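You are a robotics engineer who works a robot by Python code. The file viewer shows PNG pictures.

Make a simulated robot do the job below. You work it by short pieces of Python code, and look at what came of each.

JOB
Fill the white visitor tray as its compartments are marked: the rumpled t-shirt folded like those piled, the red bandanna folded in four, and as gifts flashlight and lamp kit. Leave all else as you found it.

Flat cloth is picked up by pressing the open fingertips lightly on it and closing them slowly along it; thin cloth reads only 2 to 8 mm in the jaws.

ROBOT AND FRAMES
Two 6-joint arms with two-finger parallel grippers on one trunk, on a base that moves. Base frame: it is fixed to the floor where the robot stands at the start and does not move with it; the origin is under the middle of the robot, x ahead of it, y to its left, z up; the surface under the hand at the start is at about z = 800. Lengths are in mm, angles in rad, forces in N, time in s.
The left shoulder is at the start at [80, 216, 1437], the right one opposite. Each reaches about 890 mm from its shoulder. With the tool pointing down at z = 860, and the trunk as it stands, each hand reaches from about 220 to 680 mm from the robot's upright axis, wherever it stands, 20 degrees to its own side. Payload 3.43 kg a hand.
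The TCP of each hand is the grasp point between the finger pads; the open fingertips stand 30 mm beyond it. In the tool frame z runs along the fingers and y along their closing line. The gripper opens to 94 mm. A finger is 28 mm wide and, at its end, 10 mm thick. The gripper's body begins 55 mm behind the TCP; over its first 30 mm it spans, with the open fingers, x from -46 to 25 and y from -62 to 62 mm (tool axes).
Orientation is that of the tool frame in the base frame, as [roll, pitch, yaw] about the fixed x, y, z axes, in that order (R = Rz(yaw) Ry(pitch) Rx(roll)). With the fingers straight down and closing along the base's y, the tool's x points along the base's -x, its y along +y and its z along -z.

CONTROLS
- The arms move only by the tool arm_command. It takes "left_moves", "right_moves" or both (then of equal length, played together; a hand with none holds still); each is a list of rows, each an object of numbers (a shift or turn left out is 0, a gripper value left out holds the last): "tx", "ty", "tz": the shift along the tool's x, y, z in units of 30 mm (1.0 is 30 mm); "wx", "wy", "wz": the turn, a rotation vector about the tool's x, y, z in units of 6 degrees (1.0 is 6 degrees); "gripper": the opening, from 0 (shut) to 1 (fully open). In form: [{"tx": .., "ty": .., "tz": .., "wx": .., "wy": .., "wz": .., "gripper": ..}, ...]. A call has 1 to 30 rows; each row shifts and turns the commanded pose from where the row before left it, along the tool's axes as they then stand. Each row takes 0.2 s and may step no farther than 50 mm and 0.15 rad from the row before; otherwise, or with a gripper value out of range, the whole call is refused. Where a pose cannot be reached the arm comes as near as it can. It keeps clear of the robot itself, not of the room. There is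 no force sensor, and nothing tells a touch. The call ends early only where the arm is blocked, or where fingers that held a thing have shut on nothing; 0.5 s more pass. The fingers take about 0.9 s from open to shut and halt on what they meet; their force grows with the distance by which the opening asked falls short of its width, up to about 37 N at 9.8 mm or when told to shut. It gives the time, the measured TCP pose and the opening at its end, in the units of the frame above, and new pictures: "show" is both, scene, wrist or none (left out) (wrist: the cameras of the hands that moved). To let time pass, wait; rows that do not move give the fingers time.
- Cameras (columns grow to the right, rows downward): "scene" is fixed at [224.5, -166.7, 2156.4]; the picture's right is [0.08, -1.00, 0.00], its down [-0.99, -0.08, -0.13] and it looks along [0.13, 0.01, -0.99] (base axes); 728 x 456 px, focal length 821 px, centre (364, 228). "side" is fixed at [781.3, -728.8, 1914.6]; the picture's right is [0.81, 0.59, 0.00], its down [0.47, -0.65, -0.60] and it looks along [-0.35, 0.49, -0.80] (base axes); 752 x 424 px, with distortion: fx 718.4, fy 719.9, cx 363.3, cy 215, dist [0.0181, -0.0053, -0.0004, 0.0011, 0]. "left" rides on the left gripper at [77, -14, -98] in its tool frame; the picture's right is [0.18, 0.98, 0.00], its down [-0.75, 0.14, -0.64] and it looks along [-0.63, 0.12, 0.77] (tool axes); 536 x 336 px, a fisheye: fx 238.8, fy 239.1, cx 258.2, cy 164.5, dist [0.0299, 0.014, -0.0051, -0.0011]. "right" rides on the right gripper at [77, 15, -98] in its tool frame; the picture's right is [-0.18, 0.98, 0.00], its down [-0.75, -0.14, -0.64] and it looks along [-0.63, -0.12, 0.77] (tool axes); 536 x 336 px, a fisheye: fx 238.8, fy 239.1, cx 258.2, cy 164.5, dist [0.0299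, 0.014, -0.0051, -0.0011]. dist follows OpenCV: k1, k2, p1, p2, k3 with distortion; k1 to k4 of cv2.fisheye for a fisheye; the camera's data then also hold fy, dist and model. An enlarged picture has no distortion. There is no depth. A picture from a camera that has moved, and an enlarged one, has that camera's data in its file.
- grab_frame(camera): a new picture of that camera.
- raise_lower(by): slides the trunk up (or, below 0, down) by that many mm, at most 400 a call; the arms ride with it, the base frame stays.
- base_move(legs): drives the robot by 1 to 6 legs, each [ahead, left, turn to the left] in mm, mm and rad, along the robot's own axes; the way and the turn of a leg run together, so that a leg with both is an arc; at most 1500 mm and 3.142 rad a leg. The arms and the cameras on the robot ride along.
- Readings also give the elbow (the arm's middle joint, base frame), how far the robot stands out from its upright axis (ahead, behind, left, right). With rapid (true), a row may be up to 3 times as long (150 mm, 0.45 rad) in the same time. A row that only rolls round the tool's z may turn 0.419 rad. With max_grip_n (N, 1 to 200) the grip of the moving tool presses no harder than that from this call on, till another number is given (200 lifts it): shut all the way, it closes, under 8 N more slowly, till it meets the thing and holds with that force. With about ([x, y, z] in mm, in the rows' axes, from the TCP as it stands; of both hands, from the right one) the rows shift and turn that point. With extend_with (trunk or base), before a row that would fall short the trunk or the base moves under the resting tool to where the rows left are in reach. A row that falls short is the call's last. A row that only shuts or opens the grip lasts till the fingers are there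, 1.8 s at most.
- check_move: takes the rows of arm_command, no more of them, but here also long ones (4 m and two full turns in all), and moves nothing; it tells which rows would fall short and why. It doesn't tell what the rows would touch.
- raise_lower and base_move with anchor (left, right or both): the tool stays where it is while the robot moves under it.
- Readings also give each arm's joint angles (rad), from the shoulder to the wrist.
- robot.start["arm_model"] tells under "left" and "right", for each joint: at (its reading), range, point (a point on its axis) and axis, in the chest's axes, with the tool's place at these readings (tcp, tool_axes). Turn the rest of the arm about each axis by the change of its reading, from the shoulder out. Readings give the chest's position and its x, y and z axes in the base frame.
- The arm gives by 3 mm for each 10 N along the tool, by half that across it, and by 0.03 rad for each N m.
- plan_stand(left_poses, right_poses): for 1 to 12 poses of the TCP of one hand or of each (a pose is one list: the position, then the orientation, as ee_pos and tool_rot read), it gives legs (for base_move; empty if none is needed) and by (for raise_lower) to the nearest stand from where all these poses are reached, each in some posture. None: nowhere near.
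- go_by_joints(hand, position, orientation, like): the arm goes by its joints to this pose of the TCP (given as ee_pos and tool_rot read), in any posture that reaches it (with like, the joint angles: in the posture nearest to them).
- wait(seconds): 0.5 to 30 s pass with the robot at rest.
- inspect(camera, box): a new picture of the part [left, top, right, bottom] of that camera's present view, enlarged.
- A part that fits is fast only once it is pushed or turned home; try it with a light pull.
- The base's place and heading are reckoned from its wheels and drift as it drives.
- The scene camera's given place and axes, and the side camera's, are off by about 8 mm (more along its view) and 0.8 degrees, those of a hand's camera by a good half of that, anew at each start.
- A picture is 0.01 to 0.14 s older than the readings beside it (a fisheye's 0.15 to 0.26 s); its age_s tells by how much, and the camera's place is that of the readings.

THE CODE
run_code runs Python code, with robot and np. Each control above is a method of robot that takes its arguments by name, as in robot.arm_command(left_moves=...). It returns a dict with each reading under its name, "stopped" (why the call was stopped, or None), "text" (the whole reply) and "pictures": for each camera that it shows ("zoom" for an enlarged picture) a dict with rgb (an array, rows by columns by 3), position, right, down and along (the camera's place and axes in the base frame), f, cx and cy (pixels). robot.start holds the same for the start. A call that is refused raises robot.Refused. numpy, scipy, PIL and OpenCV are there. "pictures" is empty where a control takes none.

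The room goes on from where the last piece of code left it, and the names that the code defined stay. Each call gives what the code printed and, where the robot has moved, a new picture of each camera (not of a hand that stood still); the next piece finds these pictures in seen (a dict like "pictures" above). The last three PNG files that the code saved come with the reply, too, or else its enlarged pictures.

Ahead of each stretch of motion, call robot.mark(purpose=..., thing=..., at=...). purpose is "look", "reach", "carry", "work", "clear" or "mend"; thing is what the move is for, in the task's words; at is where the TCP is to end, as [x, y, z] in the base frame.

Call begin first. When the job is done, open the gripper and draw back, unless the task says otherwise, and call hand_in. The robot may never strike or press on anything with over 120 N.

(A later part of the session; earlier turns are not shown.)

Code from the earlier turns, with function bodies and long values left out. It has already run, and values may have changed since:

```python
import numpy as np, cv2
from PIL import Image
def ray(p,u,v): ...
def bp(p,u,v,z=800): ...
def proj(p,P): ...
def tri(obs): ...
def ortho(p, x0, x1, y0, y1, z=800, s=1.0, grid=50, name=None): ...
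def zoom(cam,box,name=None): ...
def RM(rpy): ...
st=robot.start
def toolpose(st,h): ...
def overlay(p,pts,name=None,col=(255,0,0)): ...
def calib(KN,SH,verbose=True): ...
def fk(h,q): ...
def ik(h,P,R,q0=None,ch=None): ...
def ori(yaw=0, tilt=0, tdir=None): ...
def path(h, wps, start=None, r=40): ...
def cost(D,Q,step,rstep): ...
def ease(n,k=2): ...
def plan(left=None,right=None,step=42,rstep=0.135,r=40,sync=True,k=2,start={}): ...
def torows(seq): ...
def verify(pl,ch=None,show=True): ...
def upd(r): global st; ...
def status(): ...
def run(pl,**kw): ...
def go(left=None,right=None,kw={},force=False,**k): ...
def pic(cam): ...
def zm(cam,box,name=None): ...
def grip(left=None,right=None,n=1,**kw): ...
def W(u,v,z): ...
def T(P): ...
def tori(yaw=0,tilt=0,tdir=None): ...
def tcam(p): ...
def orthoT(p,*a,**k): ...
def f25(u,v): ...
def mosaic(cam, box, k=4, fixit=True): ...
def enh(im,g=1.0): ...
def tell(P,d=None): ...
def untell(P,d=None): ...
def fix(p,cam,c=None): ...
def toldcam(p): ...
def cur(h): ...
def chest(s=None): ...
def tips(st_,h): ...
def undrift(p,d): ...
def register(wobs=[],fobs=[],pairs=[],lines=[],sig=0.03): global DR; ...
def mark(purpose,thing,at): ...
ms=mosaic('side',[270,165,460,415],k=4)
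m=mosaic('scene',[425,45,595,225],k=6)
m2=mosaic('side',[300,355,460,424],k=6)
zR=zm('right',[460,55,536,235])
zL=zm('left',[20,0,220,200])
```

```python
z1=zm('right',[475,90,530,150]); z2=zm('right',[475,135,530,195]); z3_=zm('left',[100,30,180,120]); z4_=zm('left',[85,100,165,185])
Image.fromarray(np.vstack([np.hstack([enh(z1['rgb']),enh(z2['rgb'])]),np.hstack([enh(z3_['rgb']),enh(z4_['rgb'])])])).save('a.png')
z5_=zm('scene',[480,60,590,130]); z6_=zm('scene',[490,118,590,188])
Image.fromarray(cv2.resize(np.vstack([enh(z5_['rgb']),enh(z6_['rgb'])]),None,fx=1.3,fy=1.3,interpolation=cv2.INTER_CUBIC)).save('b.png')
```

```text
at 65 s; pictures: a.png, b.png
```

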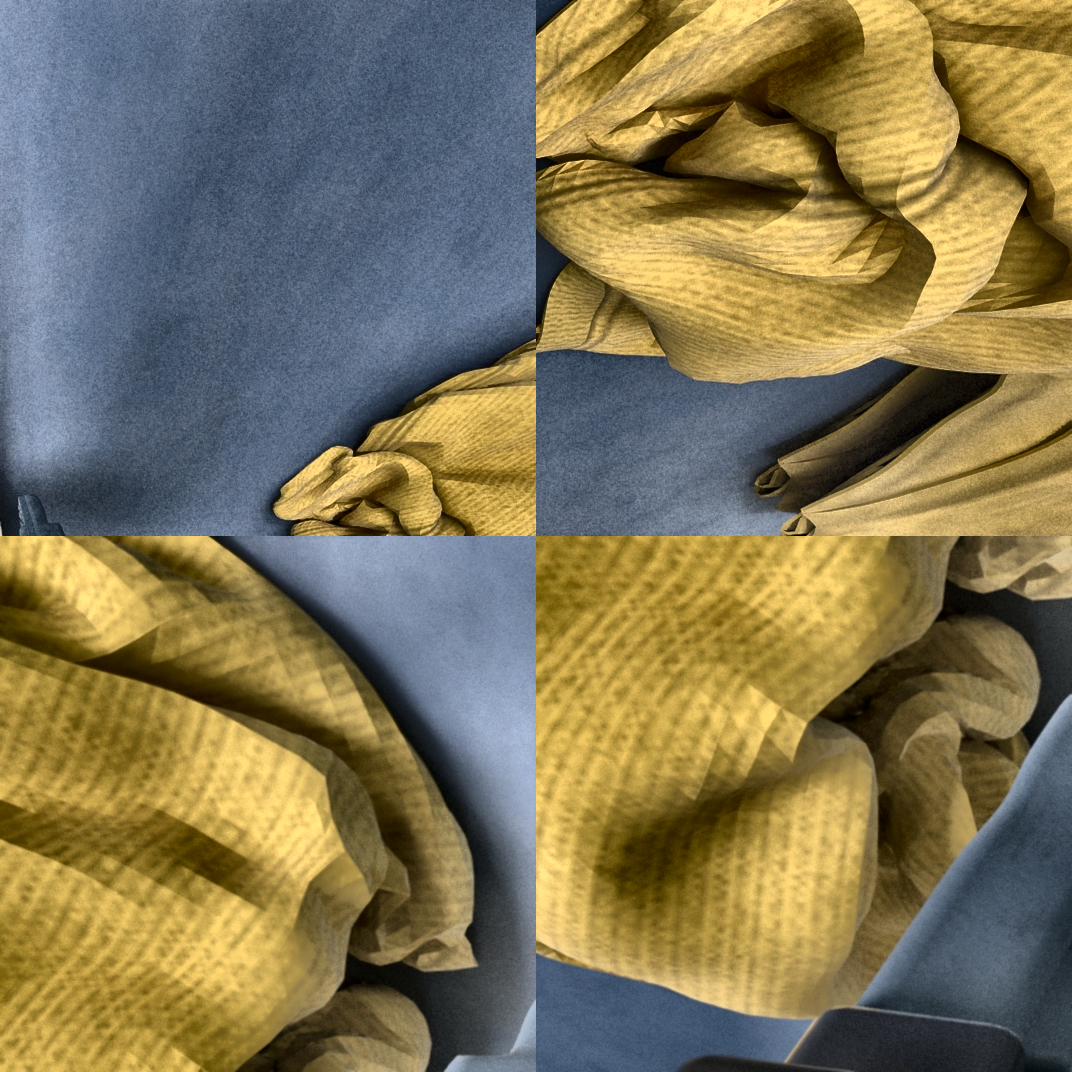

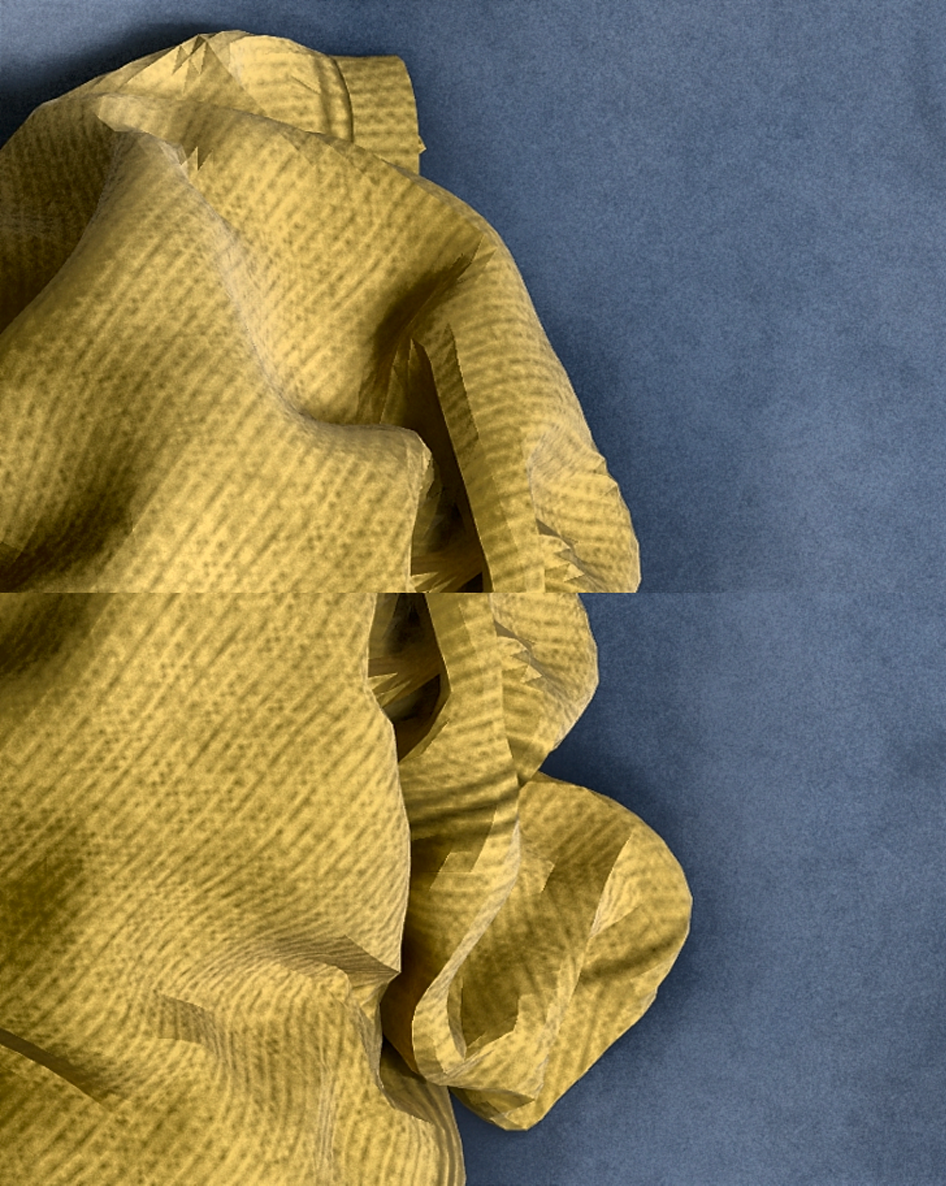

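```python
z7=zm('right',[462,120,512,200]); Image.fromarray(cv2.resize(enh(z7['rgb']),None,fx=1.8,fy=1.8,interpolation=cv2.INTER_CUBIC)).save('a.png')
z8=zm('scene',[510,105,570,185]); Image.fromarray(cv2.resize(enh(z8['rgb'])[:,180:560],None,fx=2.2,fy=2.2,interpolation=cv2.INTER_CUBIC)).save('b.png')
def hgt(p,u,v,p2,name=None,zs=range(800,900,10)):
    return [(z,proj(p2,bp(p,u,v,z)).round().tolist()) for z in zs]
print(hgt(z2,400,195,z6_)); print(hgt(z2,10,190,z6_)); print(hgt(z2,200,200,z6_))
```

```text
[(800, [-187.0, -185.0]), (810, [-115.0, -140.0]), (820, [-40.0, -94.0]), (830, [35.0, -47.0]), (840, [112.0, 0.0]), (850, [190.0, 48.0]), (860, [269.0, 98.0]), (870, [350.0, 148.0]), (880, [432.0, 199.0]), (890, [516.0, 250.0])]
[(800, [348.0, 42.0]), (810, [402.0, 79.0]), (820, [456.0, 117.0]), (830, [512.0, 155.0]), (840, [569.0, 194.0]), (850, [626.0, 234.0]), (860, [685.0, 274.0]), (870, [744.0, 315.0]), (880, [805.0, 357.0]), (890, [866.0, 399.0])]
[(800, [80.0, -85.0]), (810, [144.0, -44.0]), (820, [208.0, -1.0]), (830, [274.0, 42.0]), (840, [340.0, 85.0]), (850, [408.0, 130.0]), (860, [477.0, 175.0]), (870, [547.0, 221.0]), (880, [619.0, 268.0]), (890, [691.0, 316.0])]
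at 65 s; pictures: a.png, b.png
```

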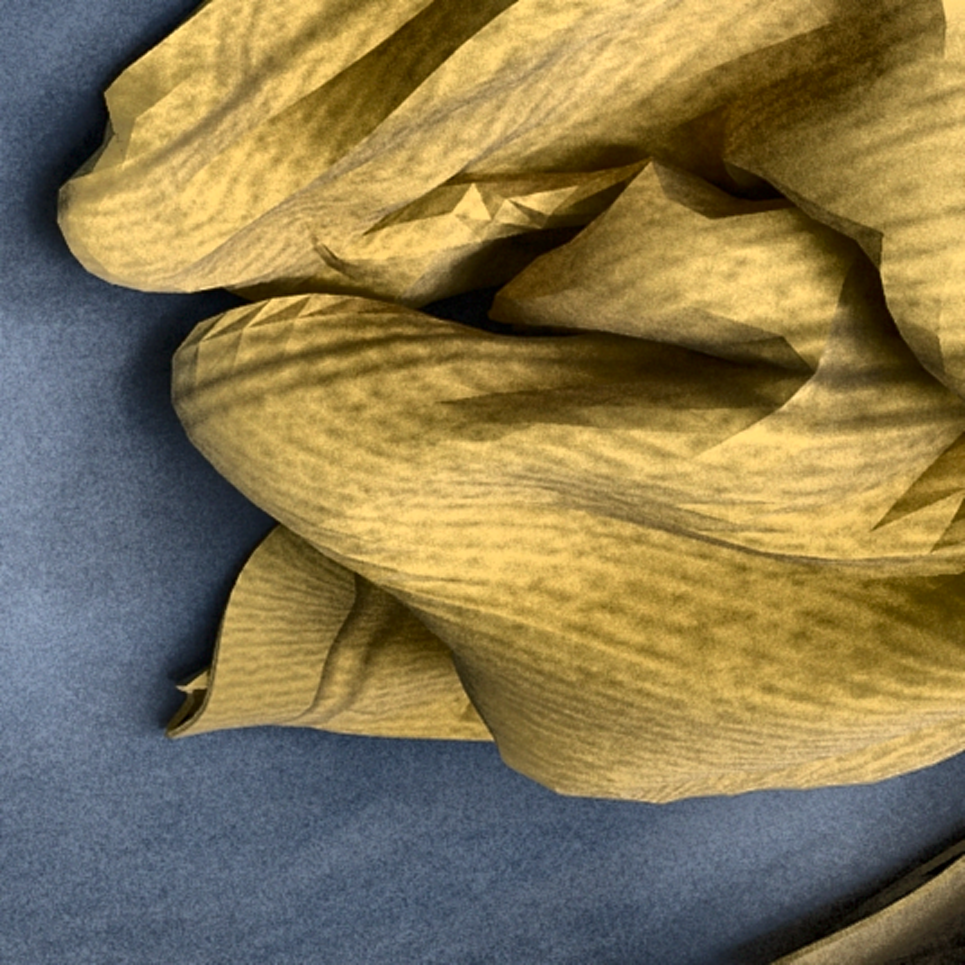

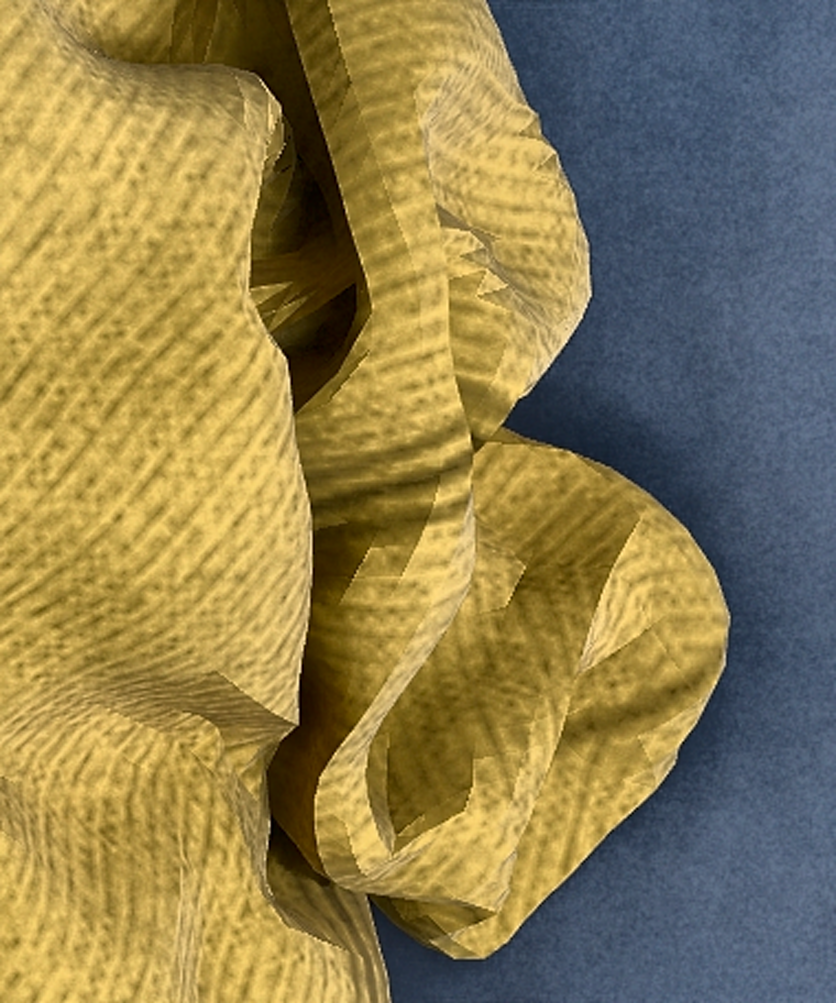

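```python
A=lambda u,v:(z7,u/1.8,v/1.8); B=lambda u,v:(z8,u/2.2+180,v/2.2)
for n,o in dict(nose=[A(173,390),B(590,290)],crease=[A(440,402),B(505,280)],cuff=[A(60,195),B(700,690)],sl=[A(100,275),B(728,630)],top=[(z2,400,195),B(470,470)],cr2=[A(810,372),B(440,225)],far=[A(455,660),B(490,20)]).items():
    X,e=tri(o); print(n,T(X).round(1),np.round(e,1))
```

```text
nose [ 646.3 -398.8  815.6] [2.8 2.8]
crease [ 639.  -383.7  833.8] [3.7 3.7]
cuff [ 603.4 -426.6  808.4] [3.3 3.3]
sl [ 609.6 -426.8  819.5] [3.7 3.7]
top [ 603.  -376.9  875.4] [1.8 1.8]
cr2 [ 631.5 -367.8  853. ] [11. 11.]
far [ 671.8 -374.6  850.4] [0.5 0.5]
at 65 s; pictures: none, as the robot has not moved
```

```python
g1=zm('scene',[370,300,620,456],'a.png'); g2=zm('side',[0,140,330,424],'b.png')
print(T(chest()[0]))
```

```text
[  34.45036705 -364.74080324 1436.9       ]
at 65 s; pictures: a.png, b.png
```

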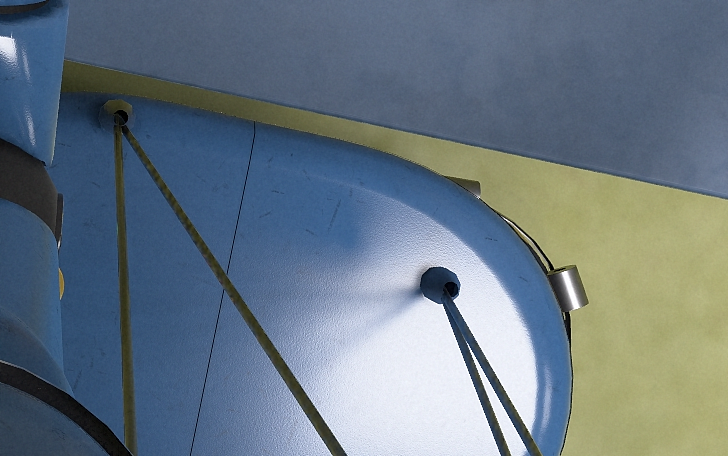

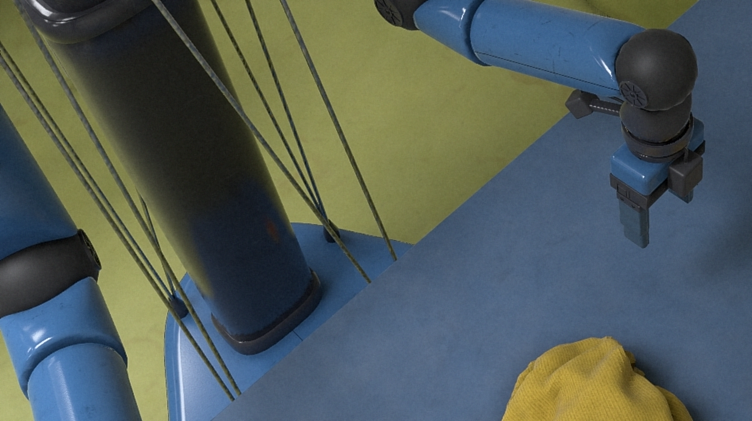

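```python
def plane(p,a,b):
    n=np.cross(ray(p,*a),ray(p,*b)); n/=np.linalg.norm(n); return n,n@p['position']
def line3(P1,P2,z):
    A=np.array([P1[0],P2[0],[0,0,1]]); return np.linalg.solve(A,[P1[1],P2[1],z])
c=T(chest()[0])
for nm,s,d in [('A4-right',((122,125),(343,455)),((160,5),(370,283))),('A4-left',((118,125),(131,455)),((283,0),(395,260))),('A3-a',((448,295),(535,455)),((22,5),(240,393))),('A3-b',((446,297),(505,455)),((0,50),(233,398)))]:
    print(nm,[(T(line3(plane(g1,*s),plane(g2,*d),z))-[c[0],c[1],0]).round().tolist() for z in (200,300,775,1000,1300)])
```

```text
A4-right [[245.0, 112.0, 200.0], [224.0, 99.0, 300.0], [127.0, 35.0, 775.0], [81.0, 5.0, 1000.0], [20.0, -35.0, 1300.0]]
A4-left [[249.0, 98.0, 200.0], [226.0, 99.0, 300.0], [118.0, 106.0, 775.0], [66.0, 109.0, 1000.0], [-2.0, 113.0, 1300.0]]
A3-a [[171.0, -171.0, 200.0], [155.0, -165.0, 300.0], [80.0, -140.0, 775.0], [44.0, -128.0, 1000.0], [-3.0, -112.0, 1300.0]]
A3-b [[181.0, -169.0, 200.0], [154.0, -166.0, 300.0], [27.0, -152.0, 775.0], [-33.0, -146.0, 1000.0], [-113.0, -137.0, 1300.0]]
at 65 s; pictures: none, as the robot has not moved
```

```python
z9=zm('scene',[440,65,520,150]); 
def bright(im,g=0.7): return (255*(im/255.)**g).astype(np.uint8)
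Image.fromarray(cv2.resize(enh(bright(z9['rgb']))[:,100:620],None,fx=2.2,fy=2.2,interpolation=cv2.INTER_CUBIC)).save('a.png')
z10=zm('left',[115,85,185,165]); Image.fromarray(cv2.resize(enh(bright(z10['rgb'])),None,fx=1.8,fy=1.8,interpolation=cv2.INTER_CUBIC)).save('b.png')
```

```text
at 65 s; pictures: a.png, b.png
```

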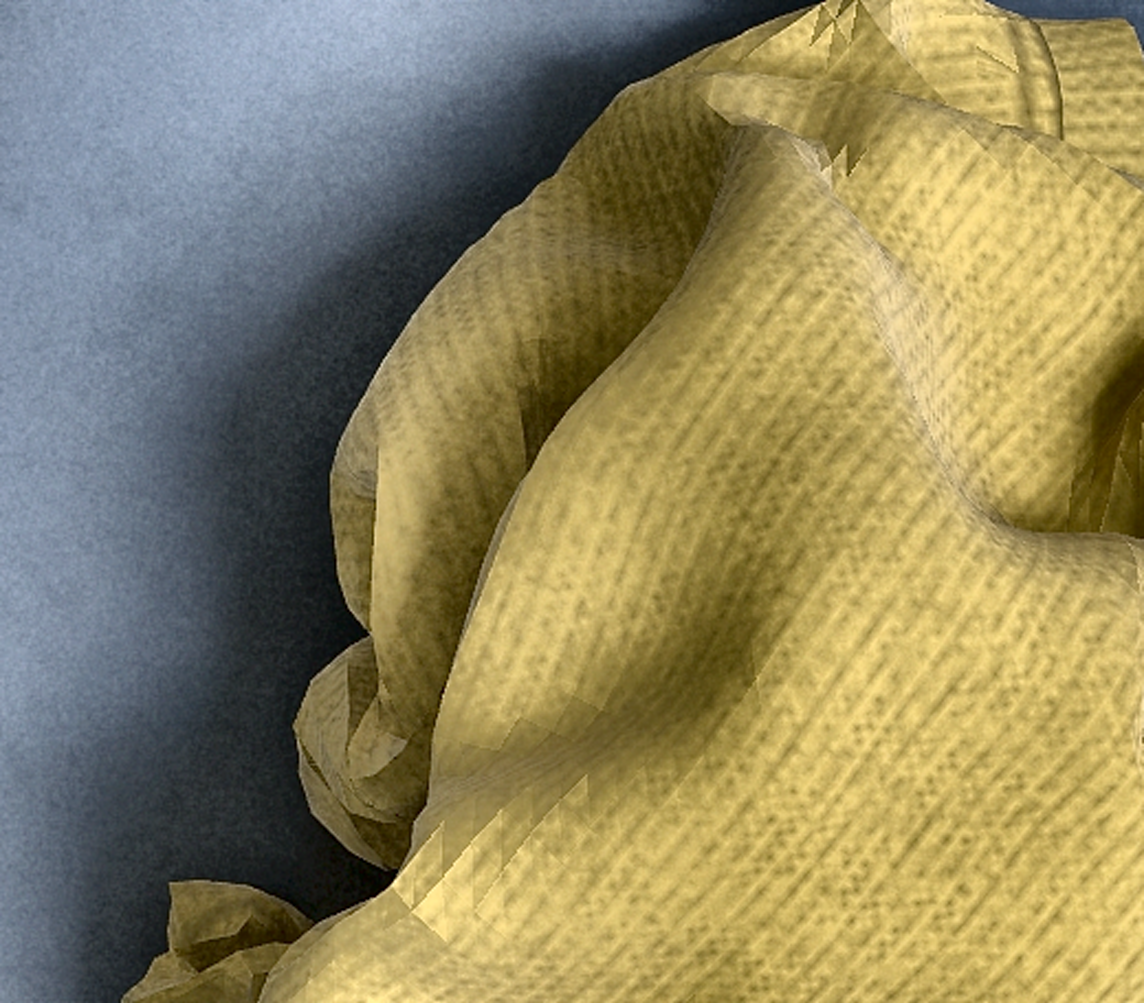

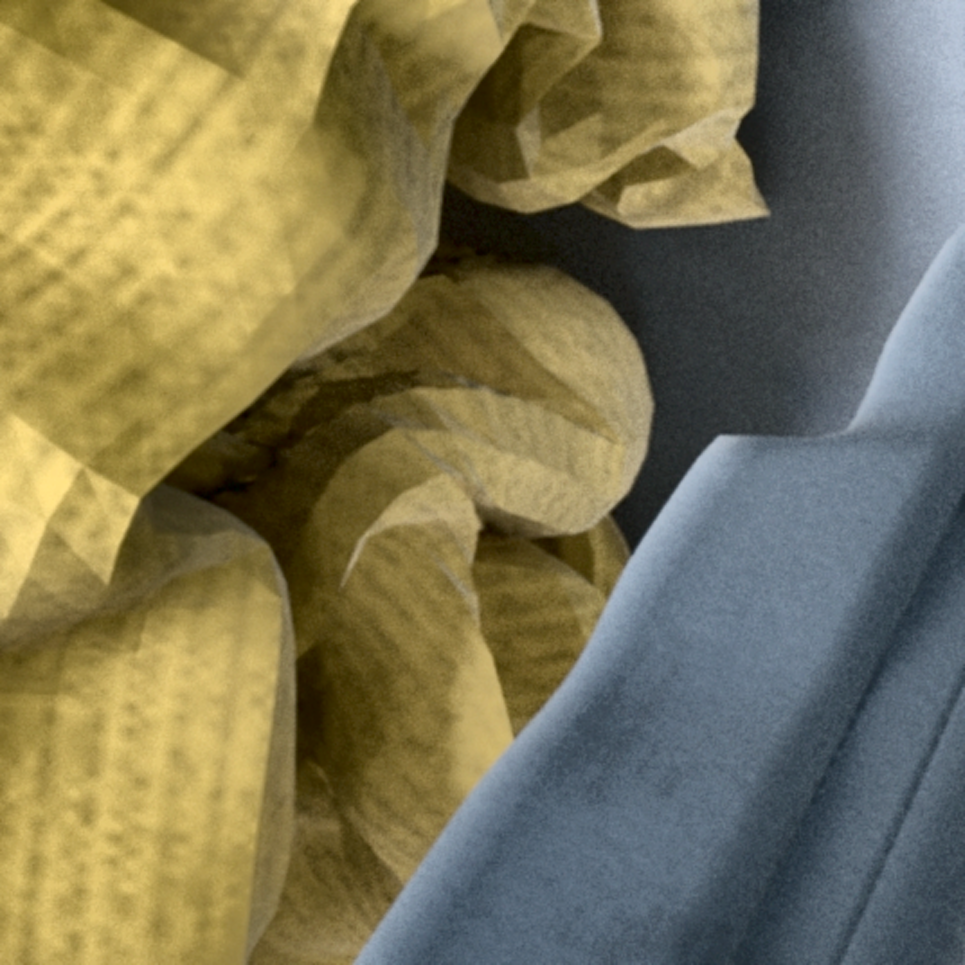

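```python
def tipto(P,R): return np.array(P,float)-R[:,2]*30   # TCP for a given fingertip centre
Rg=tori(72,28); G=tipto(W(652,-378,809),Rg)
mark('mend','rumpled t-shirt',G)
pl=plan(right=[(W(600,-520,940),tori(55,25),0.55),(G-Rg[:,2]*65,Rg,0.55)],step=44)
pl2=plan(right=[(G,Rg,0.55)],step=25,start={'right':(G-Rg[:,2]*65,Rg)})
if verify(pl) and verify(pl2): run(pl)
zR=zm('right',[160,20,360,220],'a.png')
Image.fromarray(overlay(zR,[G+Rg@np.array([x,s*26,30]) for x in(-14,14) for s in(-1,1)])).save('a.png')
```

```text
right rows 13 maxerr 0.0 bad [] qmin [-0.16  0.17  0.    1.08  0.01 -1.84 -1.19] qmax [ 0.26  0.44  0.    1.68  0.45 -1.32 -0.28] dq 0.16 elbow end [ 225. -589. 1126.]
right rows 5 maxerr 0.0 bad [] qmin [-0.22  0.44  0.    0.65  0.45 -1.32 -1.28] qmax [-0.16  0.59  0.    1.08  0.5  -1.04 -1.19] dq 0.14 elbow end [ 266. -576. 1155.]
right at [ 580.9722559  -496.10547843  892.9       ] err [0.  0.5 0. ] rot err 0.005 w 52.1
at 68 s; pictures: scene, right, side, a.png
```

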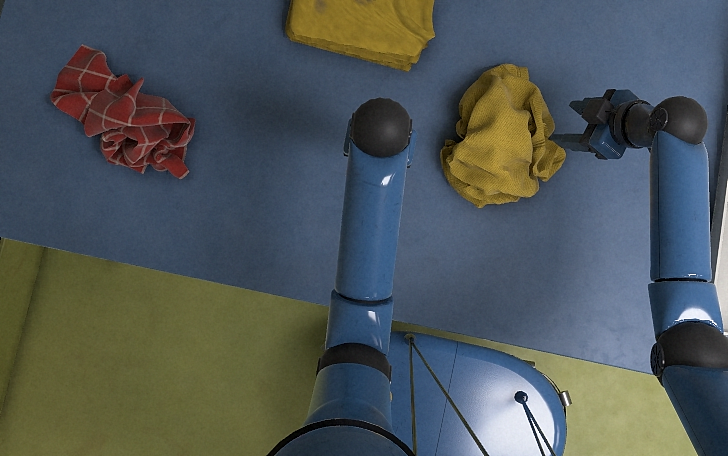

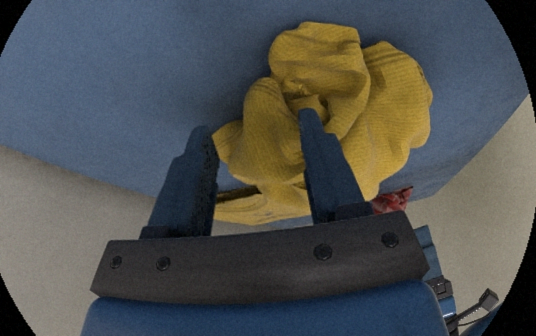

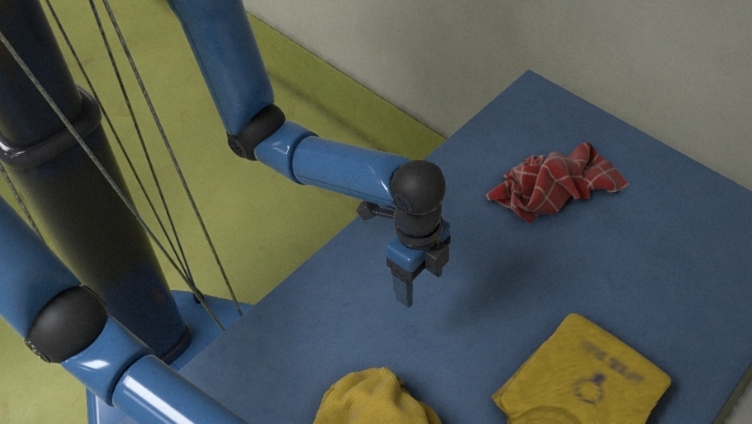

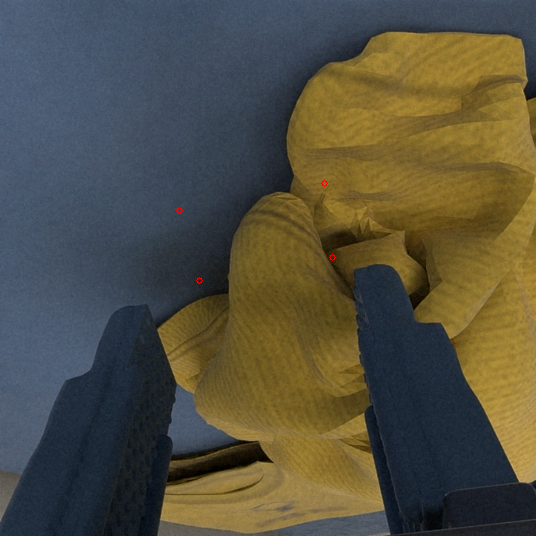

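```python
G=tipto(W(651,-374,809),Rg)
go(right=[(G,Rg,0.55)],step=25)
grip(right=0,n=4)
r=robot.arm_command(right_moves=[{'gripper':0}]); upd(r); print(st['right_gripper_width'])
zR=zm('right',[160,20,360,220],'a.png'); zS=zm('scene',[500,90,610,180],'b.png')
```

```text
right at [ 593.23925966 -465.64992691  836.5       ] err [-0.2 -0.8  1. ] rot err 0.006 w 52.1
grip None 65.0 6.9 [485.4, -166.7, 959.7] [587.9, -443.9, 836.4]
6.9
at 82 s; pictures: scene, right, side, a.png, b.png
```

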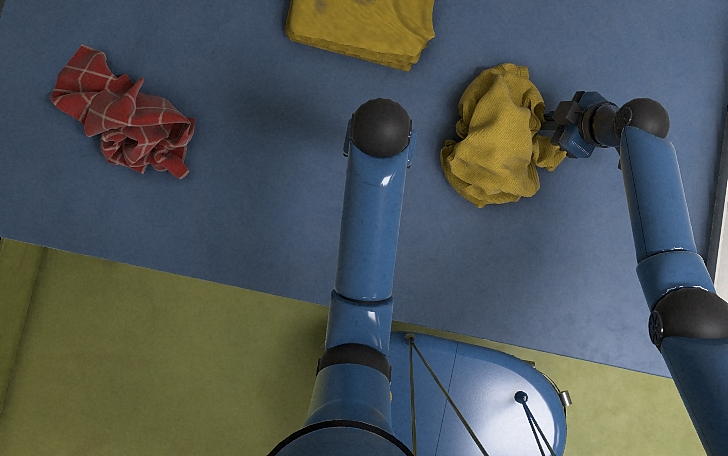

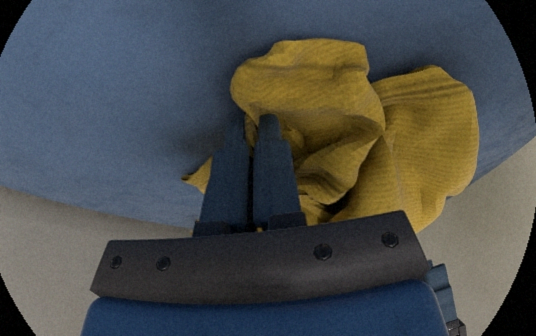

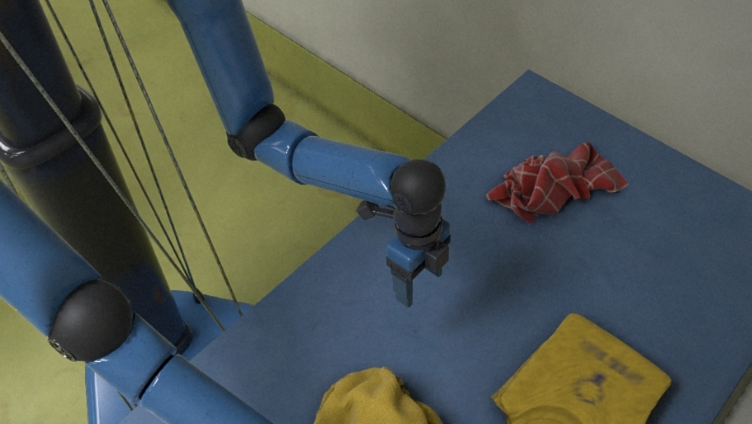

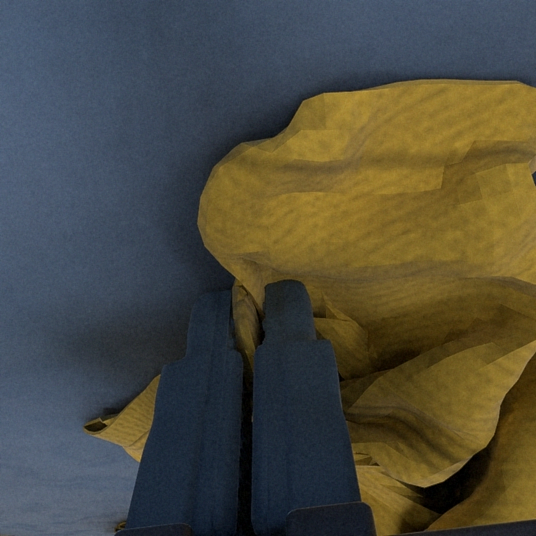

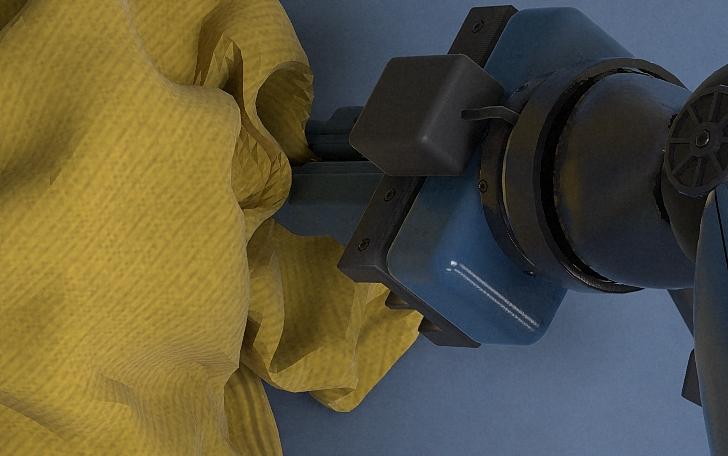

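```python
mark('work','rumpled t-shirt',W(530,-345,1350))
pl=plan(right=[(W(625,-410,950),tori(70,38)),(W(575,-380,1150),tori(66,60)),(W(530,-345,1350),tori(62,80))],
        left=[(W(505,-105,985),tori(-15,25),0.7),(W(490,-100,1005),tori(-38,52),0.7),(W(475,-110,1020),tori(-60,80),0.7)],step=44)
if verify(pl):
    run(pl)
    zS=zm('side',[250,130,480,424]); zL=zm('left',[110,0,400,230])
    Image.fromarray(cv2.resize(enh(zS['rgb']),None,fx=2,fy=2,interpolation=cv2.INTER_CUBIC)).save('a.png'); Image.fromarray(cv2.resize(enh(zL['rgb']),None,fx=1.6,fy=1.6,interpolation=cv2.INTER_CUBIC)).save('b.png')
```

```text
left rows 15 maxerr 0.0 bad [] qmin [ 0.11 -0.18  0.    1.69  0.01 -1.86 -1.54] qmax [ 0.73  0.11  0.    2.11  1.4  -1.47 -0.08] dq 0.15 elbow end [ 112. -157. 1073.]
right rows 15 maxerr 0.0 bad [] qmin [-0.22  0.23  0.    0.65  0.5  -1.52 -1.28] qmax [-0.12  0.59  0.    2.34  0.91 -1.04 -0.34] dq 0.2 elbow end [ 200. -582. 1113.]
left at [ 458.06422382 -167.89427258 1020.7       ] err [0.4 0.4 0.7] rot err 0.008 w 65.0
right at [ 482.21261687 -406.3850588  1348.4       ] err [-0.7  1.9 -1.6] rot err 0.008 w 6.9
at 86 s; pictures: scene, right, left, side, a.png, b.png
```

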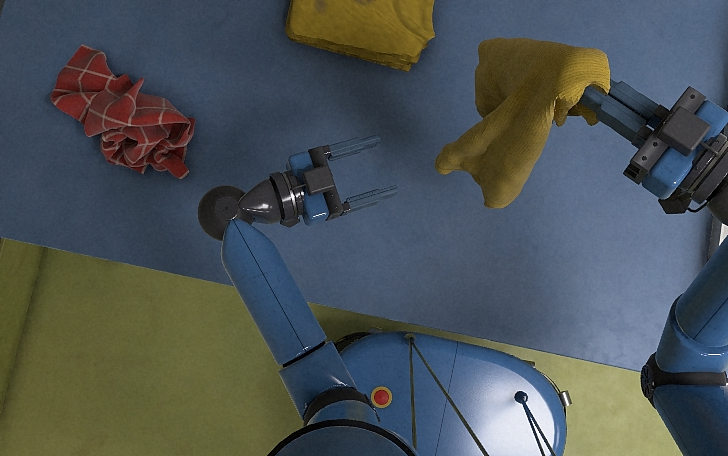

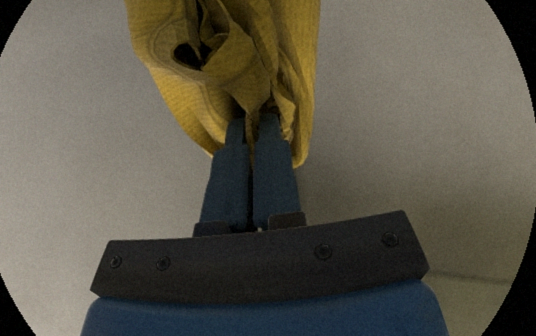

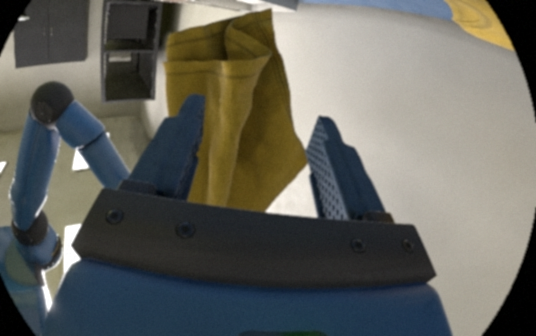

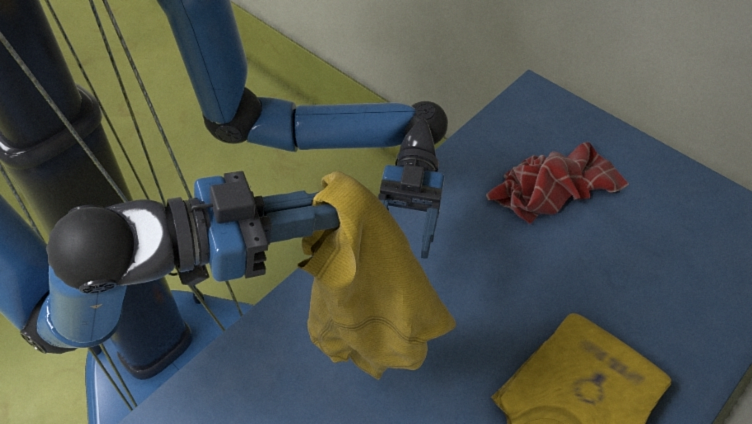

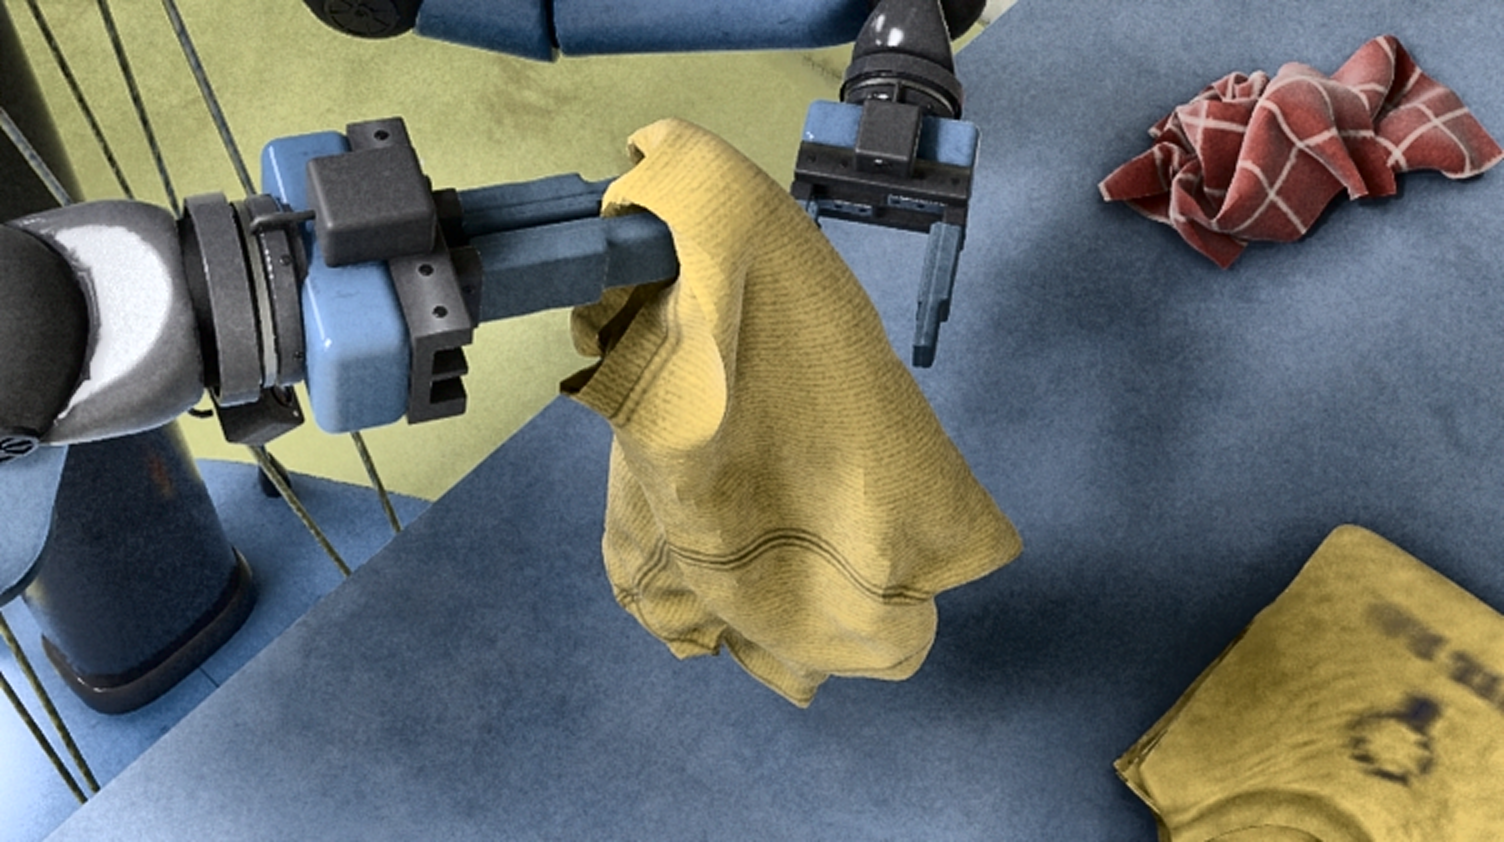

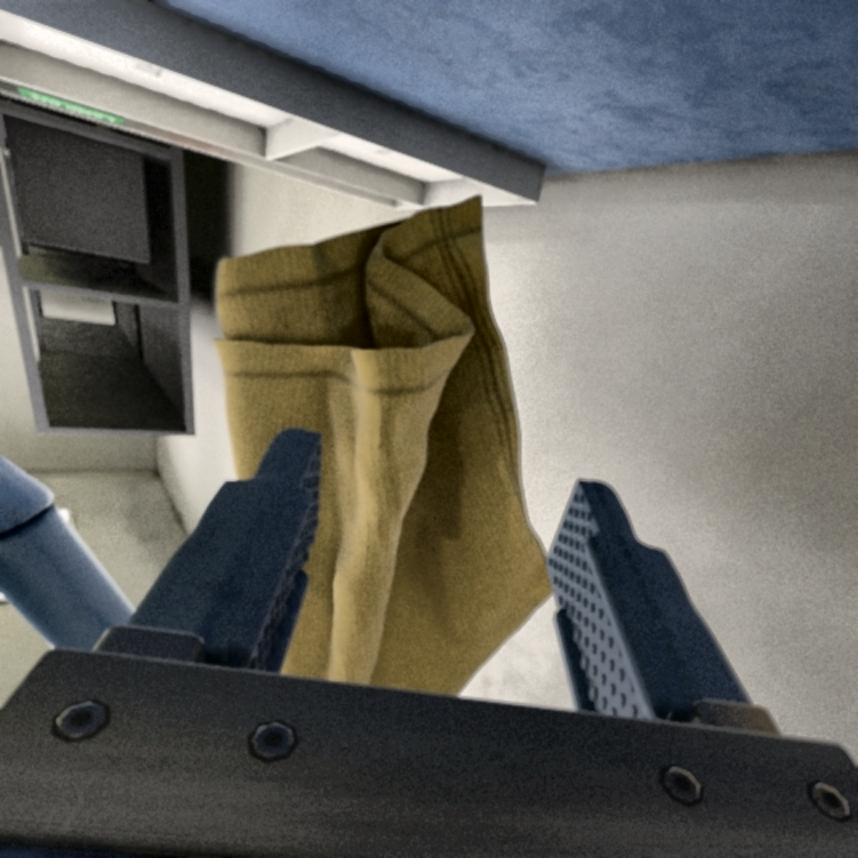

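```python
raw=[robot.inspect(camera=c,box=b)['pictures']['zoom'] for c,b in [('side',[285,290,465,392]),('side',[270,190,450,300]),('scene',[425,25,625,215]),('left',[150,0,330,150]),('right',[110,0,340,170])]]
h1,h2,h3,h4,h5=[fix(p,c) for p,c in zip(raw,['side','side','scene','left','right'])]
Image.fromarray(cv2.resize(np.vstack([enh(h2['rgb']),enh(h1['rgb'])]),None,fx=1.4,fy=1.4,interpolation=cv2.INTER_CUBIC)).save('a.png')
Image.fromarray(cv2.resize(enh(h3['rgb']),None,fx=1.6,fy=1.6,interpolation=cv2.INTER_CUBIC)).save('b.png')
Image.fromarray(np.hstack([enh(h4['rgb']),enh(h5['rgb'])])).save('c.png')
```

```text
at 87 s; pictures: a.png, b.png, c.png
```

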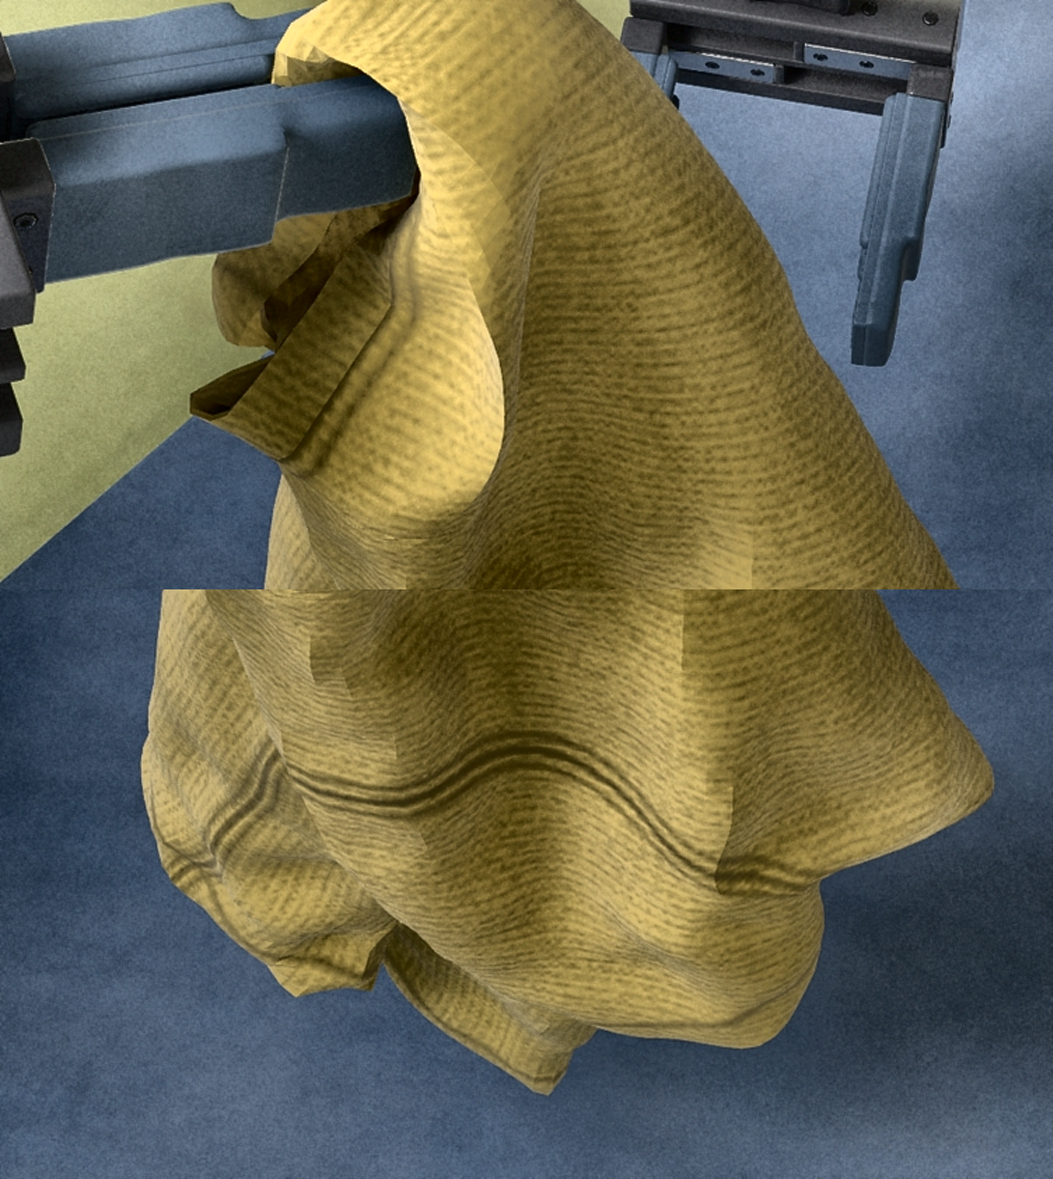

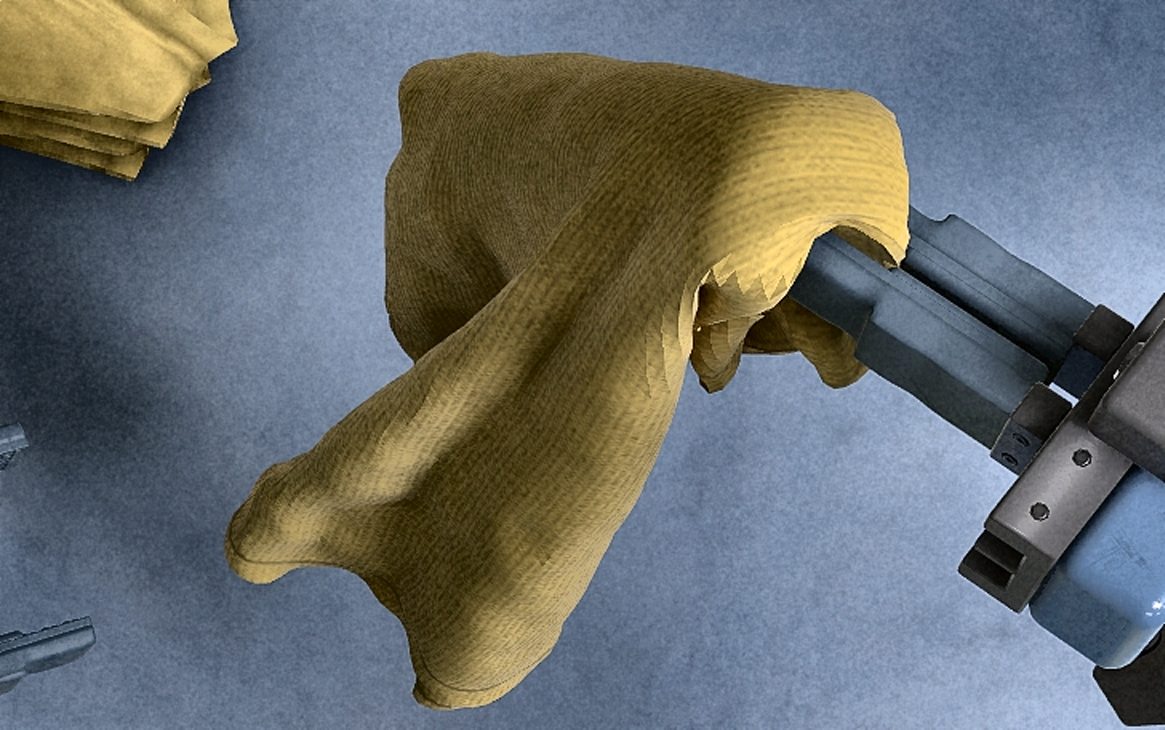

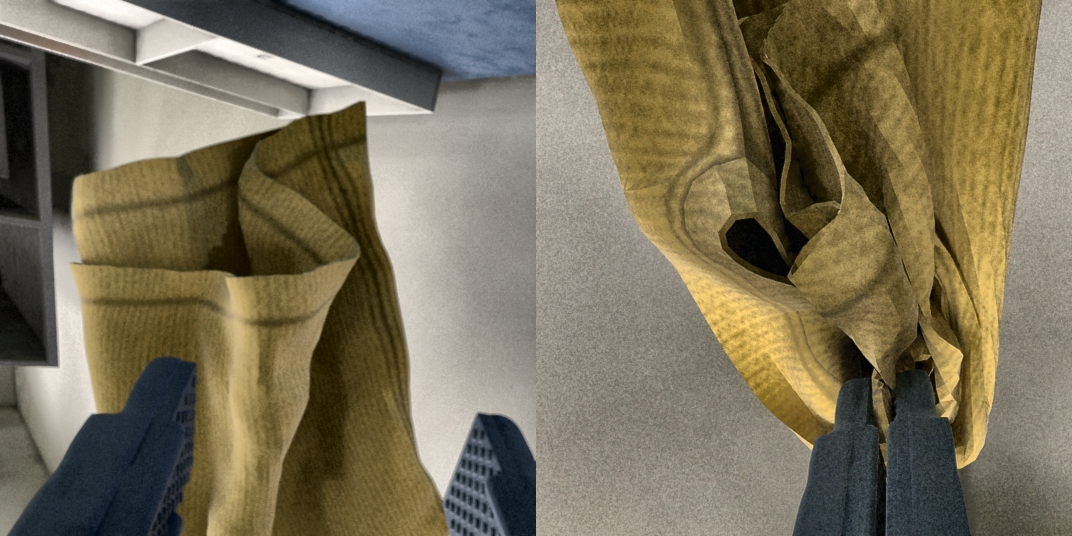

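```python
A1=lambda u,v:(h1,u/1.4,v/1.4-421); B3=lambda u,v:(h3,u/1.6,v/1.6)
for n,o in dict(H1=[(h4,362,102),A1(547,1093)],hemA=[(h4,358,255),B3(228,545)],hemB=[(h4,72,262),B3(420,700)],hemC=[(h4,76,180),B3(420,700)],bulge=[(zL,551/1.6,590/1.6),A1(992,780)],bulge2=[(zL,551/1.6,590/1.6),B3(405,75)],b3=[A1(992,780),B3(405,75)]).items():
    X,e=tri(o); print(n,T(X).round(1),np.round(e,1))
for z in (880,900,920,940): print(z,T(bp(h1,*A1(547,1093)[1:],z)).round(),proj(h4,bp(h1,*A1(547,1093)[1:],z)).round(),proj(h3,bp(h1,*A1(547,1093)[1:],z)).round()*1.6, T(bp(h1,*A1(395,950)[1:],z)).round(),proj(h4,bp(h1,*A1(395,950)[1:],z)).round())
print(T(h4['position']))
```

```text
H1 [ 574.7 -279.6  923. ] [1. 1.]
hemA [ 517.  -197.5  974.4] [11.6 11.6]
hemB [ 458.3 -283.7 1000.2] [0.4 0.4]
hemC [ 462.4 -287.3  972.4] [1.4 1.4]
bulge [ 655.2 -230.1 1121.4] [1.9 1.9]
bulge2 [ 649.  -223.9 1117.7] [0.9 0.9]
b3 [ 651.4 -225.5 1109.4] [0.3 0.3]
880 [ 561. -265.  880.] [376. -55.] [376.  494.4] [ 503. -262.  880.] [ 230. -138.]
900 [ 567. -272.  900.] [367.  24.] [403.2 473.6] [ 510. -269.  900.] [235. -36.]
920 [ 573. -279.  920.] [359.  92.] [430.4 452.8] [ 517. -276.  920.] [239.  48.]
940 [ 579. -286.  940.] [351. 150.] [459.2 430.4] [ 524. -283.  940.] [243. 119.]
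[409.24248783 -23.42487255 966.16195831]
at 87 s; pictures: none, as the robot has not moved
```

```python
mark('work','rumpled t-shirt',W(325,-420,885))
pl=plan(right=[(W(595,-385,1225),tori(62,72)),(W(480,-400,1060),tori(66,58)),(W(325,-420,885),tori(70,42))],
        left=[(W(485,-95,1015),tori(-60,70)),(W(520,-90,990),tori(-60,55)),(W(560,-110,960),tori(-60,40))],step=40)
if verify(pl): run(pl)
```

```text
left rows 17 maxerr 0.0 bad [] qmin [ 0.42 -0.06  0.    1.65  0.69 -1.77 -1.54] qmax [ 0.73  0.14  0.    1.74  1.4  -1.66 -1.33] dq 0.05 elbow end [ 184. -141. 1083.]
right rows 17 maxerr 0.0 bad [] qmin [-0.22 -0.5   0.    1.98  0.68 -1.47 -1.21] qmax [-0.09  0.36  0.    2.34  0.95 -1.15 -0.34] dq 0.09 elbow end [-105. -601. 1101.]
left at [ 541.39566668 -179.17126825  959.7       ] err [-0.6 -0.3 -0.3] rot err 0.006 w 65.0
right at [ 269.04833223 -456.61540572  884.9       ] err [-1.1  0.6 -0.1] rot err 0.006 w 6.9
at 91 s; pictures: scene, right, left, side
```

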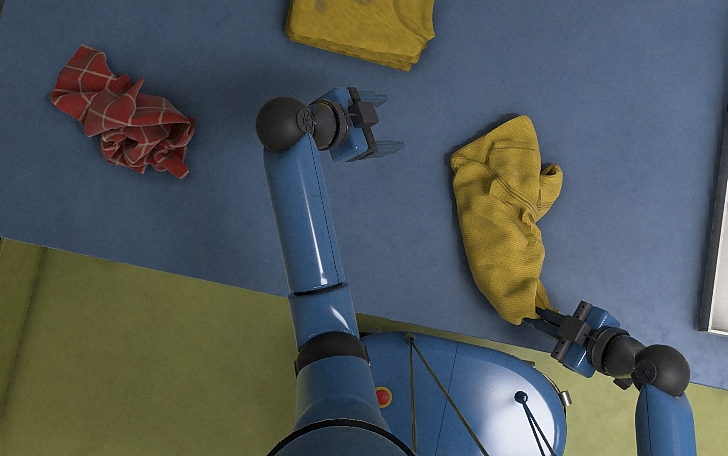

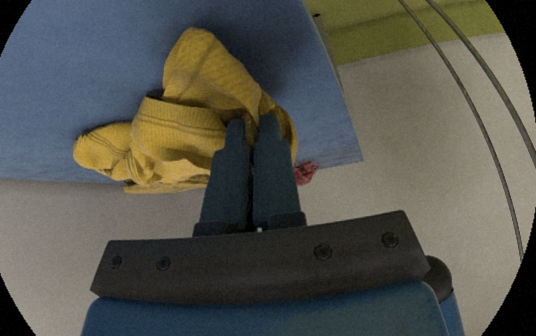

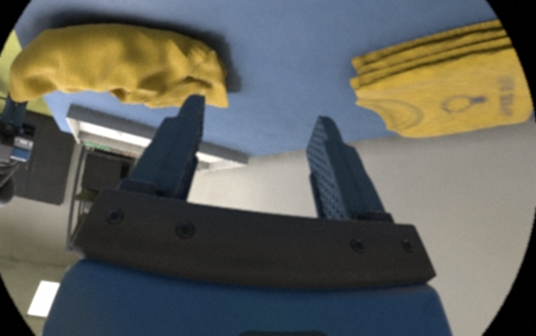

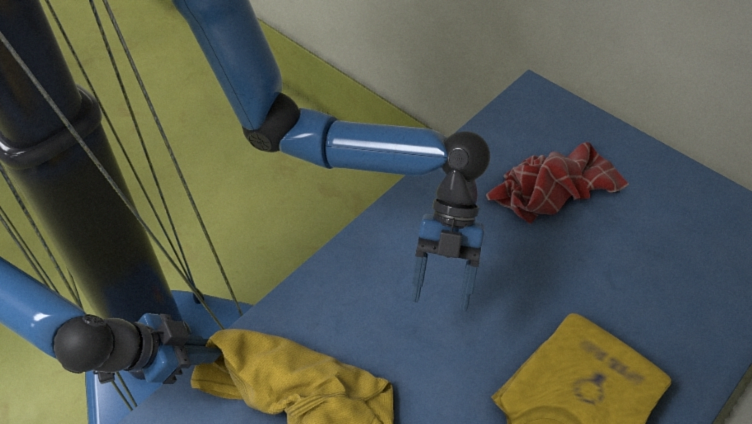

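```python
m=mosaic('scene',[440,105,580,335],k=6)
Image.fromarray(enh(orthoT(m,300,690,-470,-200,z=825,s=3.2,grid=50))).save('a.png')
zL=zm('left',[140,20,245,125]); zR=zm('right',[60,100,170,210]); zS=zm('side',[270,350,410,424])
Image.fromarray(np.hstack([enh(bright(zL['rgb'])),enh(zR['rgb'])])).save('b.png');Image.fromarray(enh(zS['rgb'])).save('c.png')
```

```text
at 91 s; pictures: a.png, b.png, c.png
```

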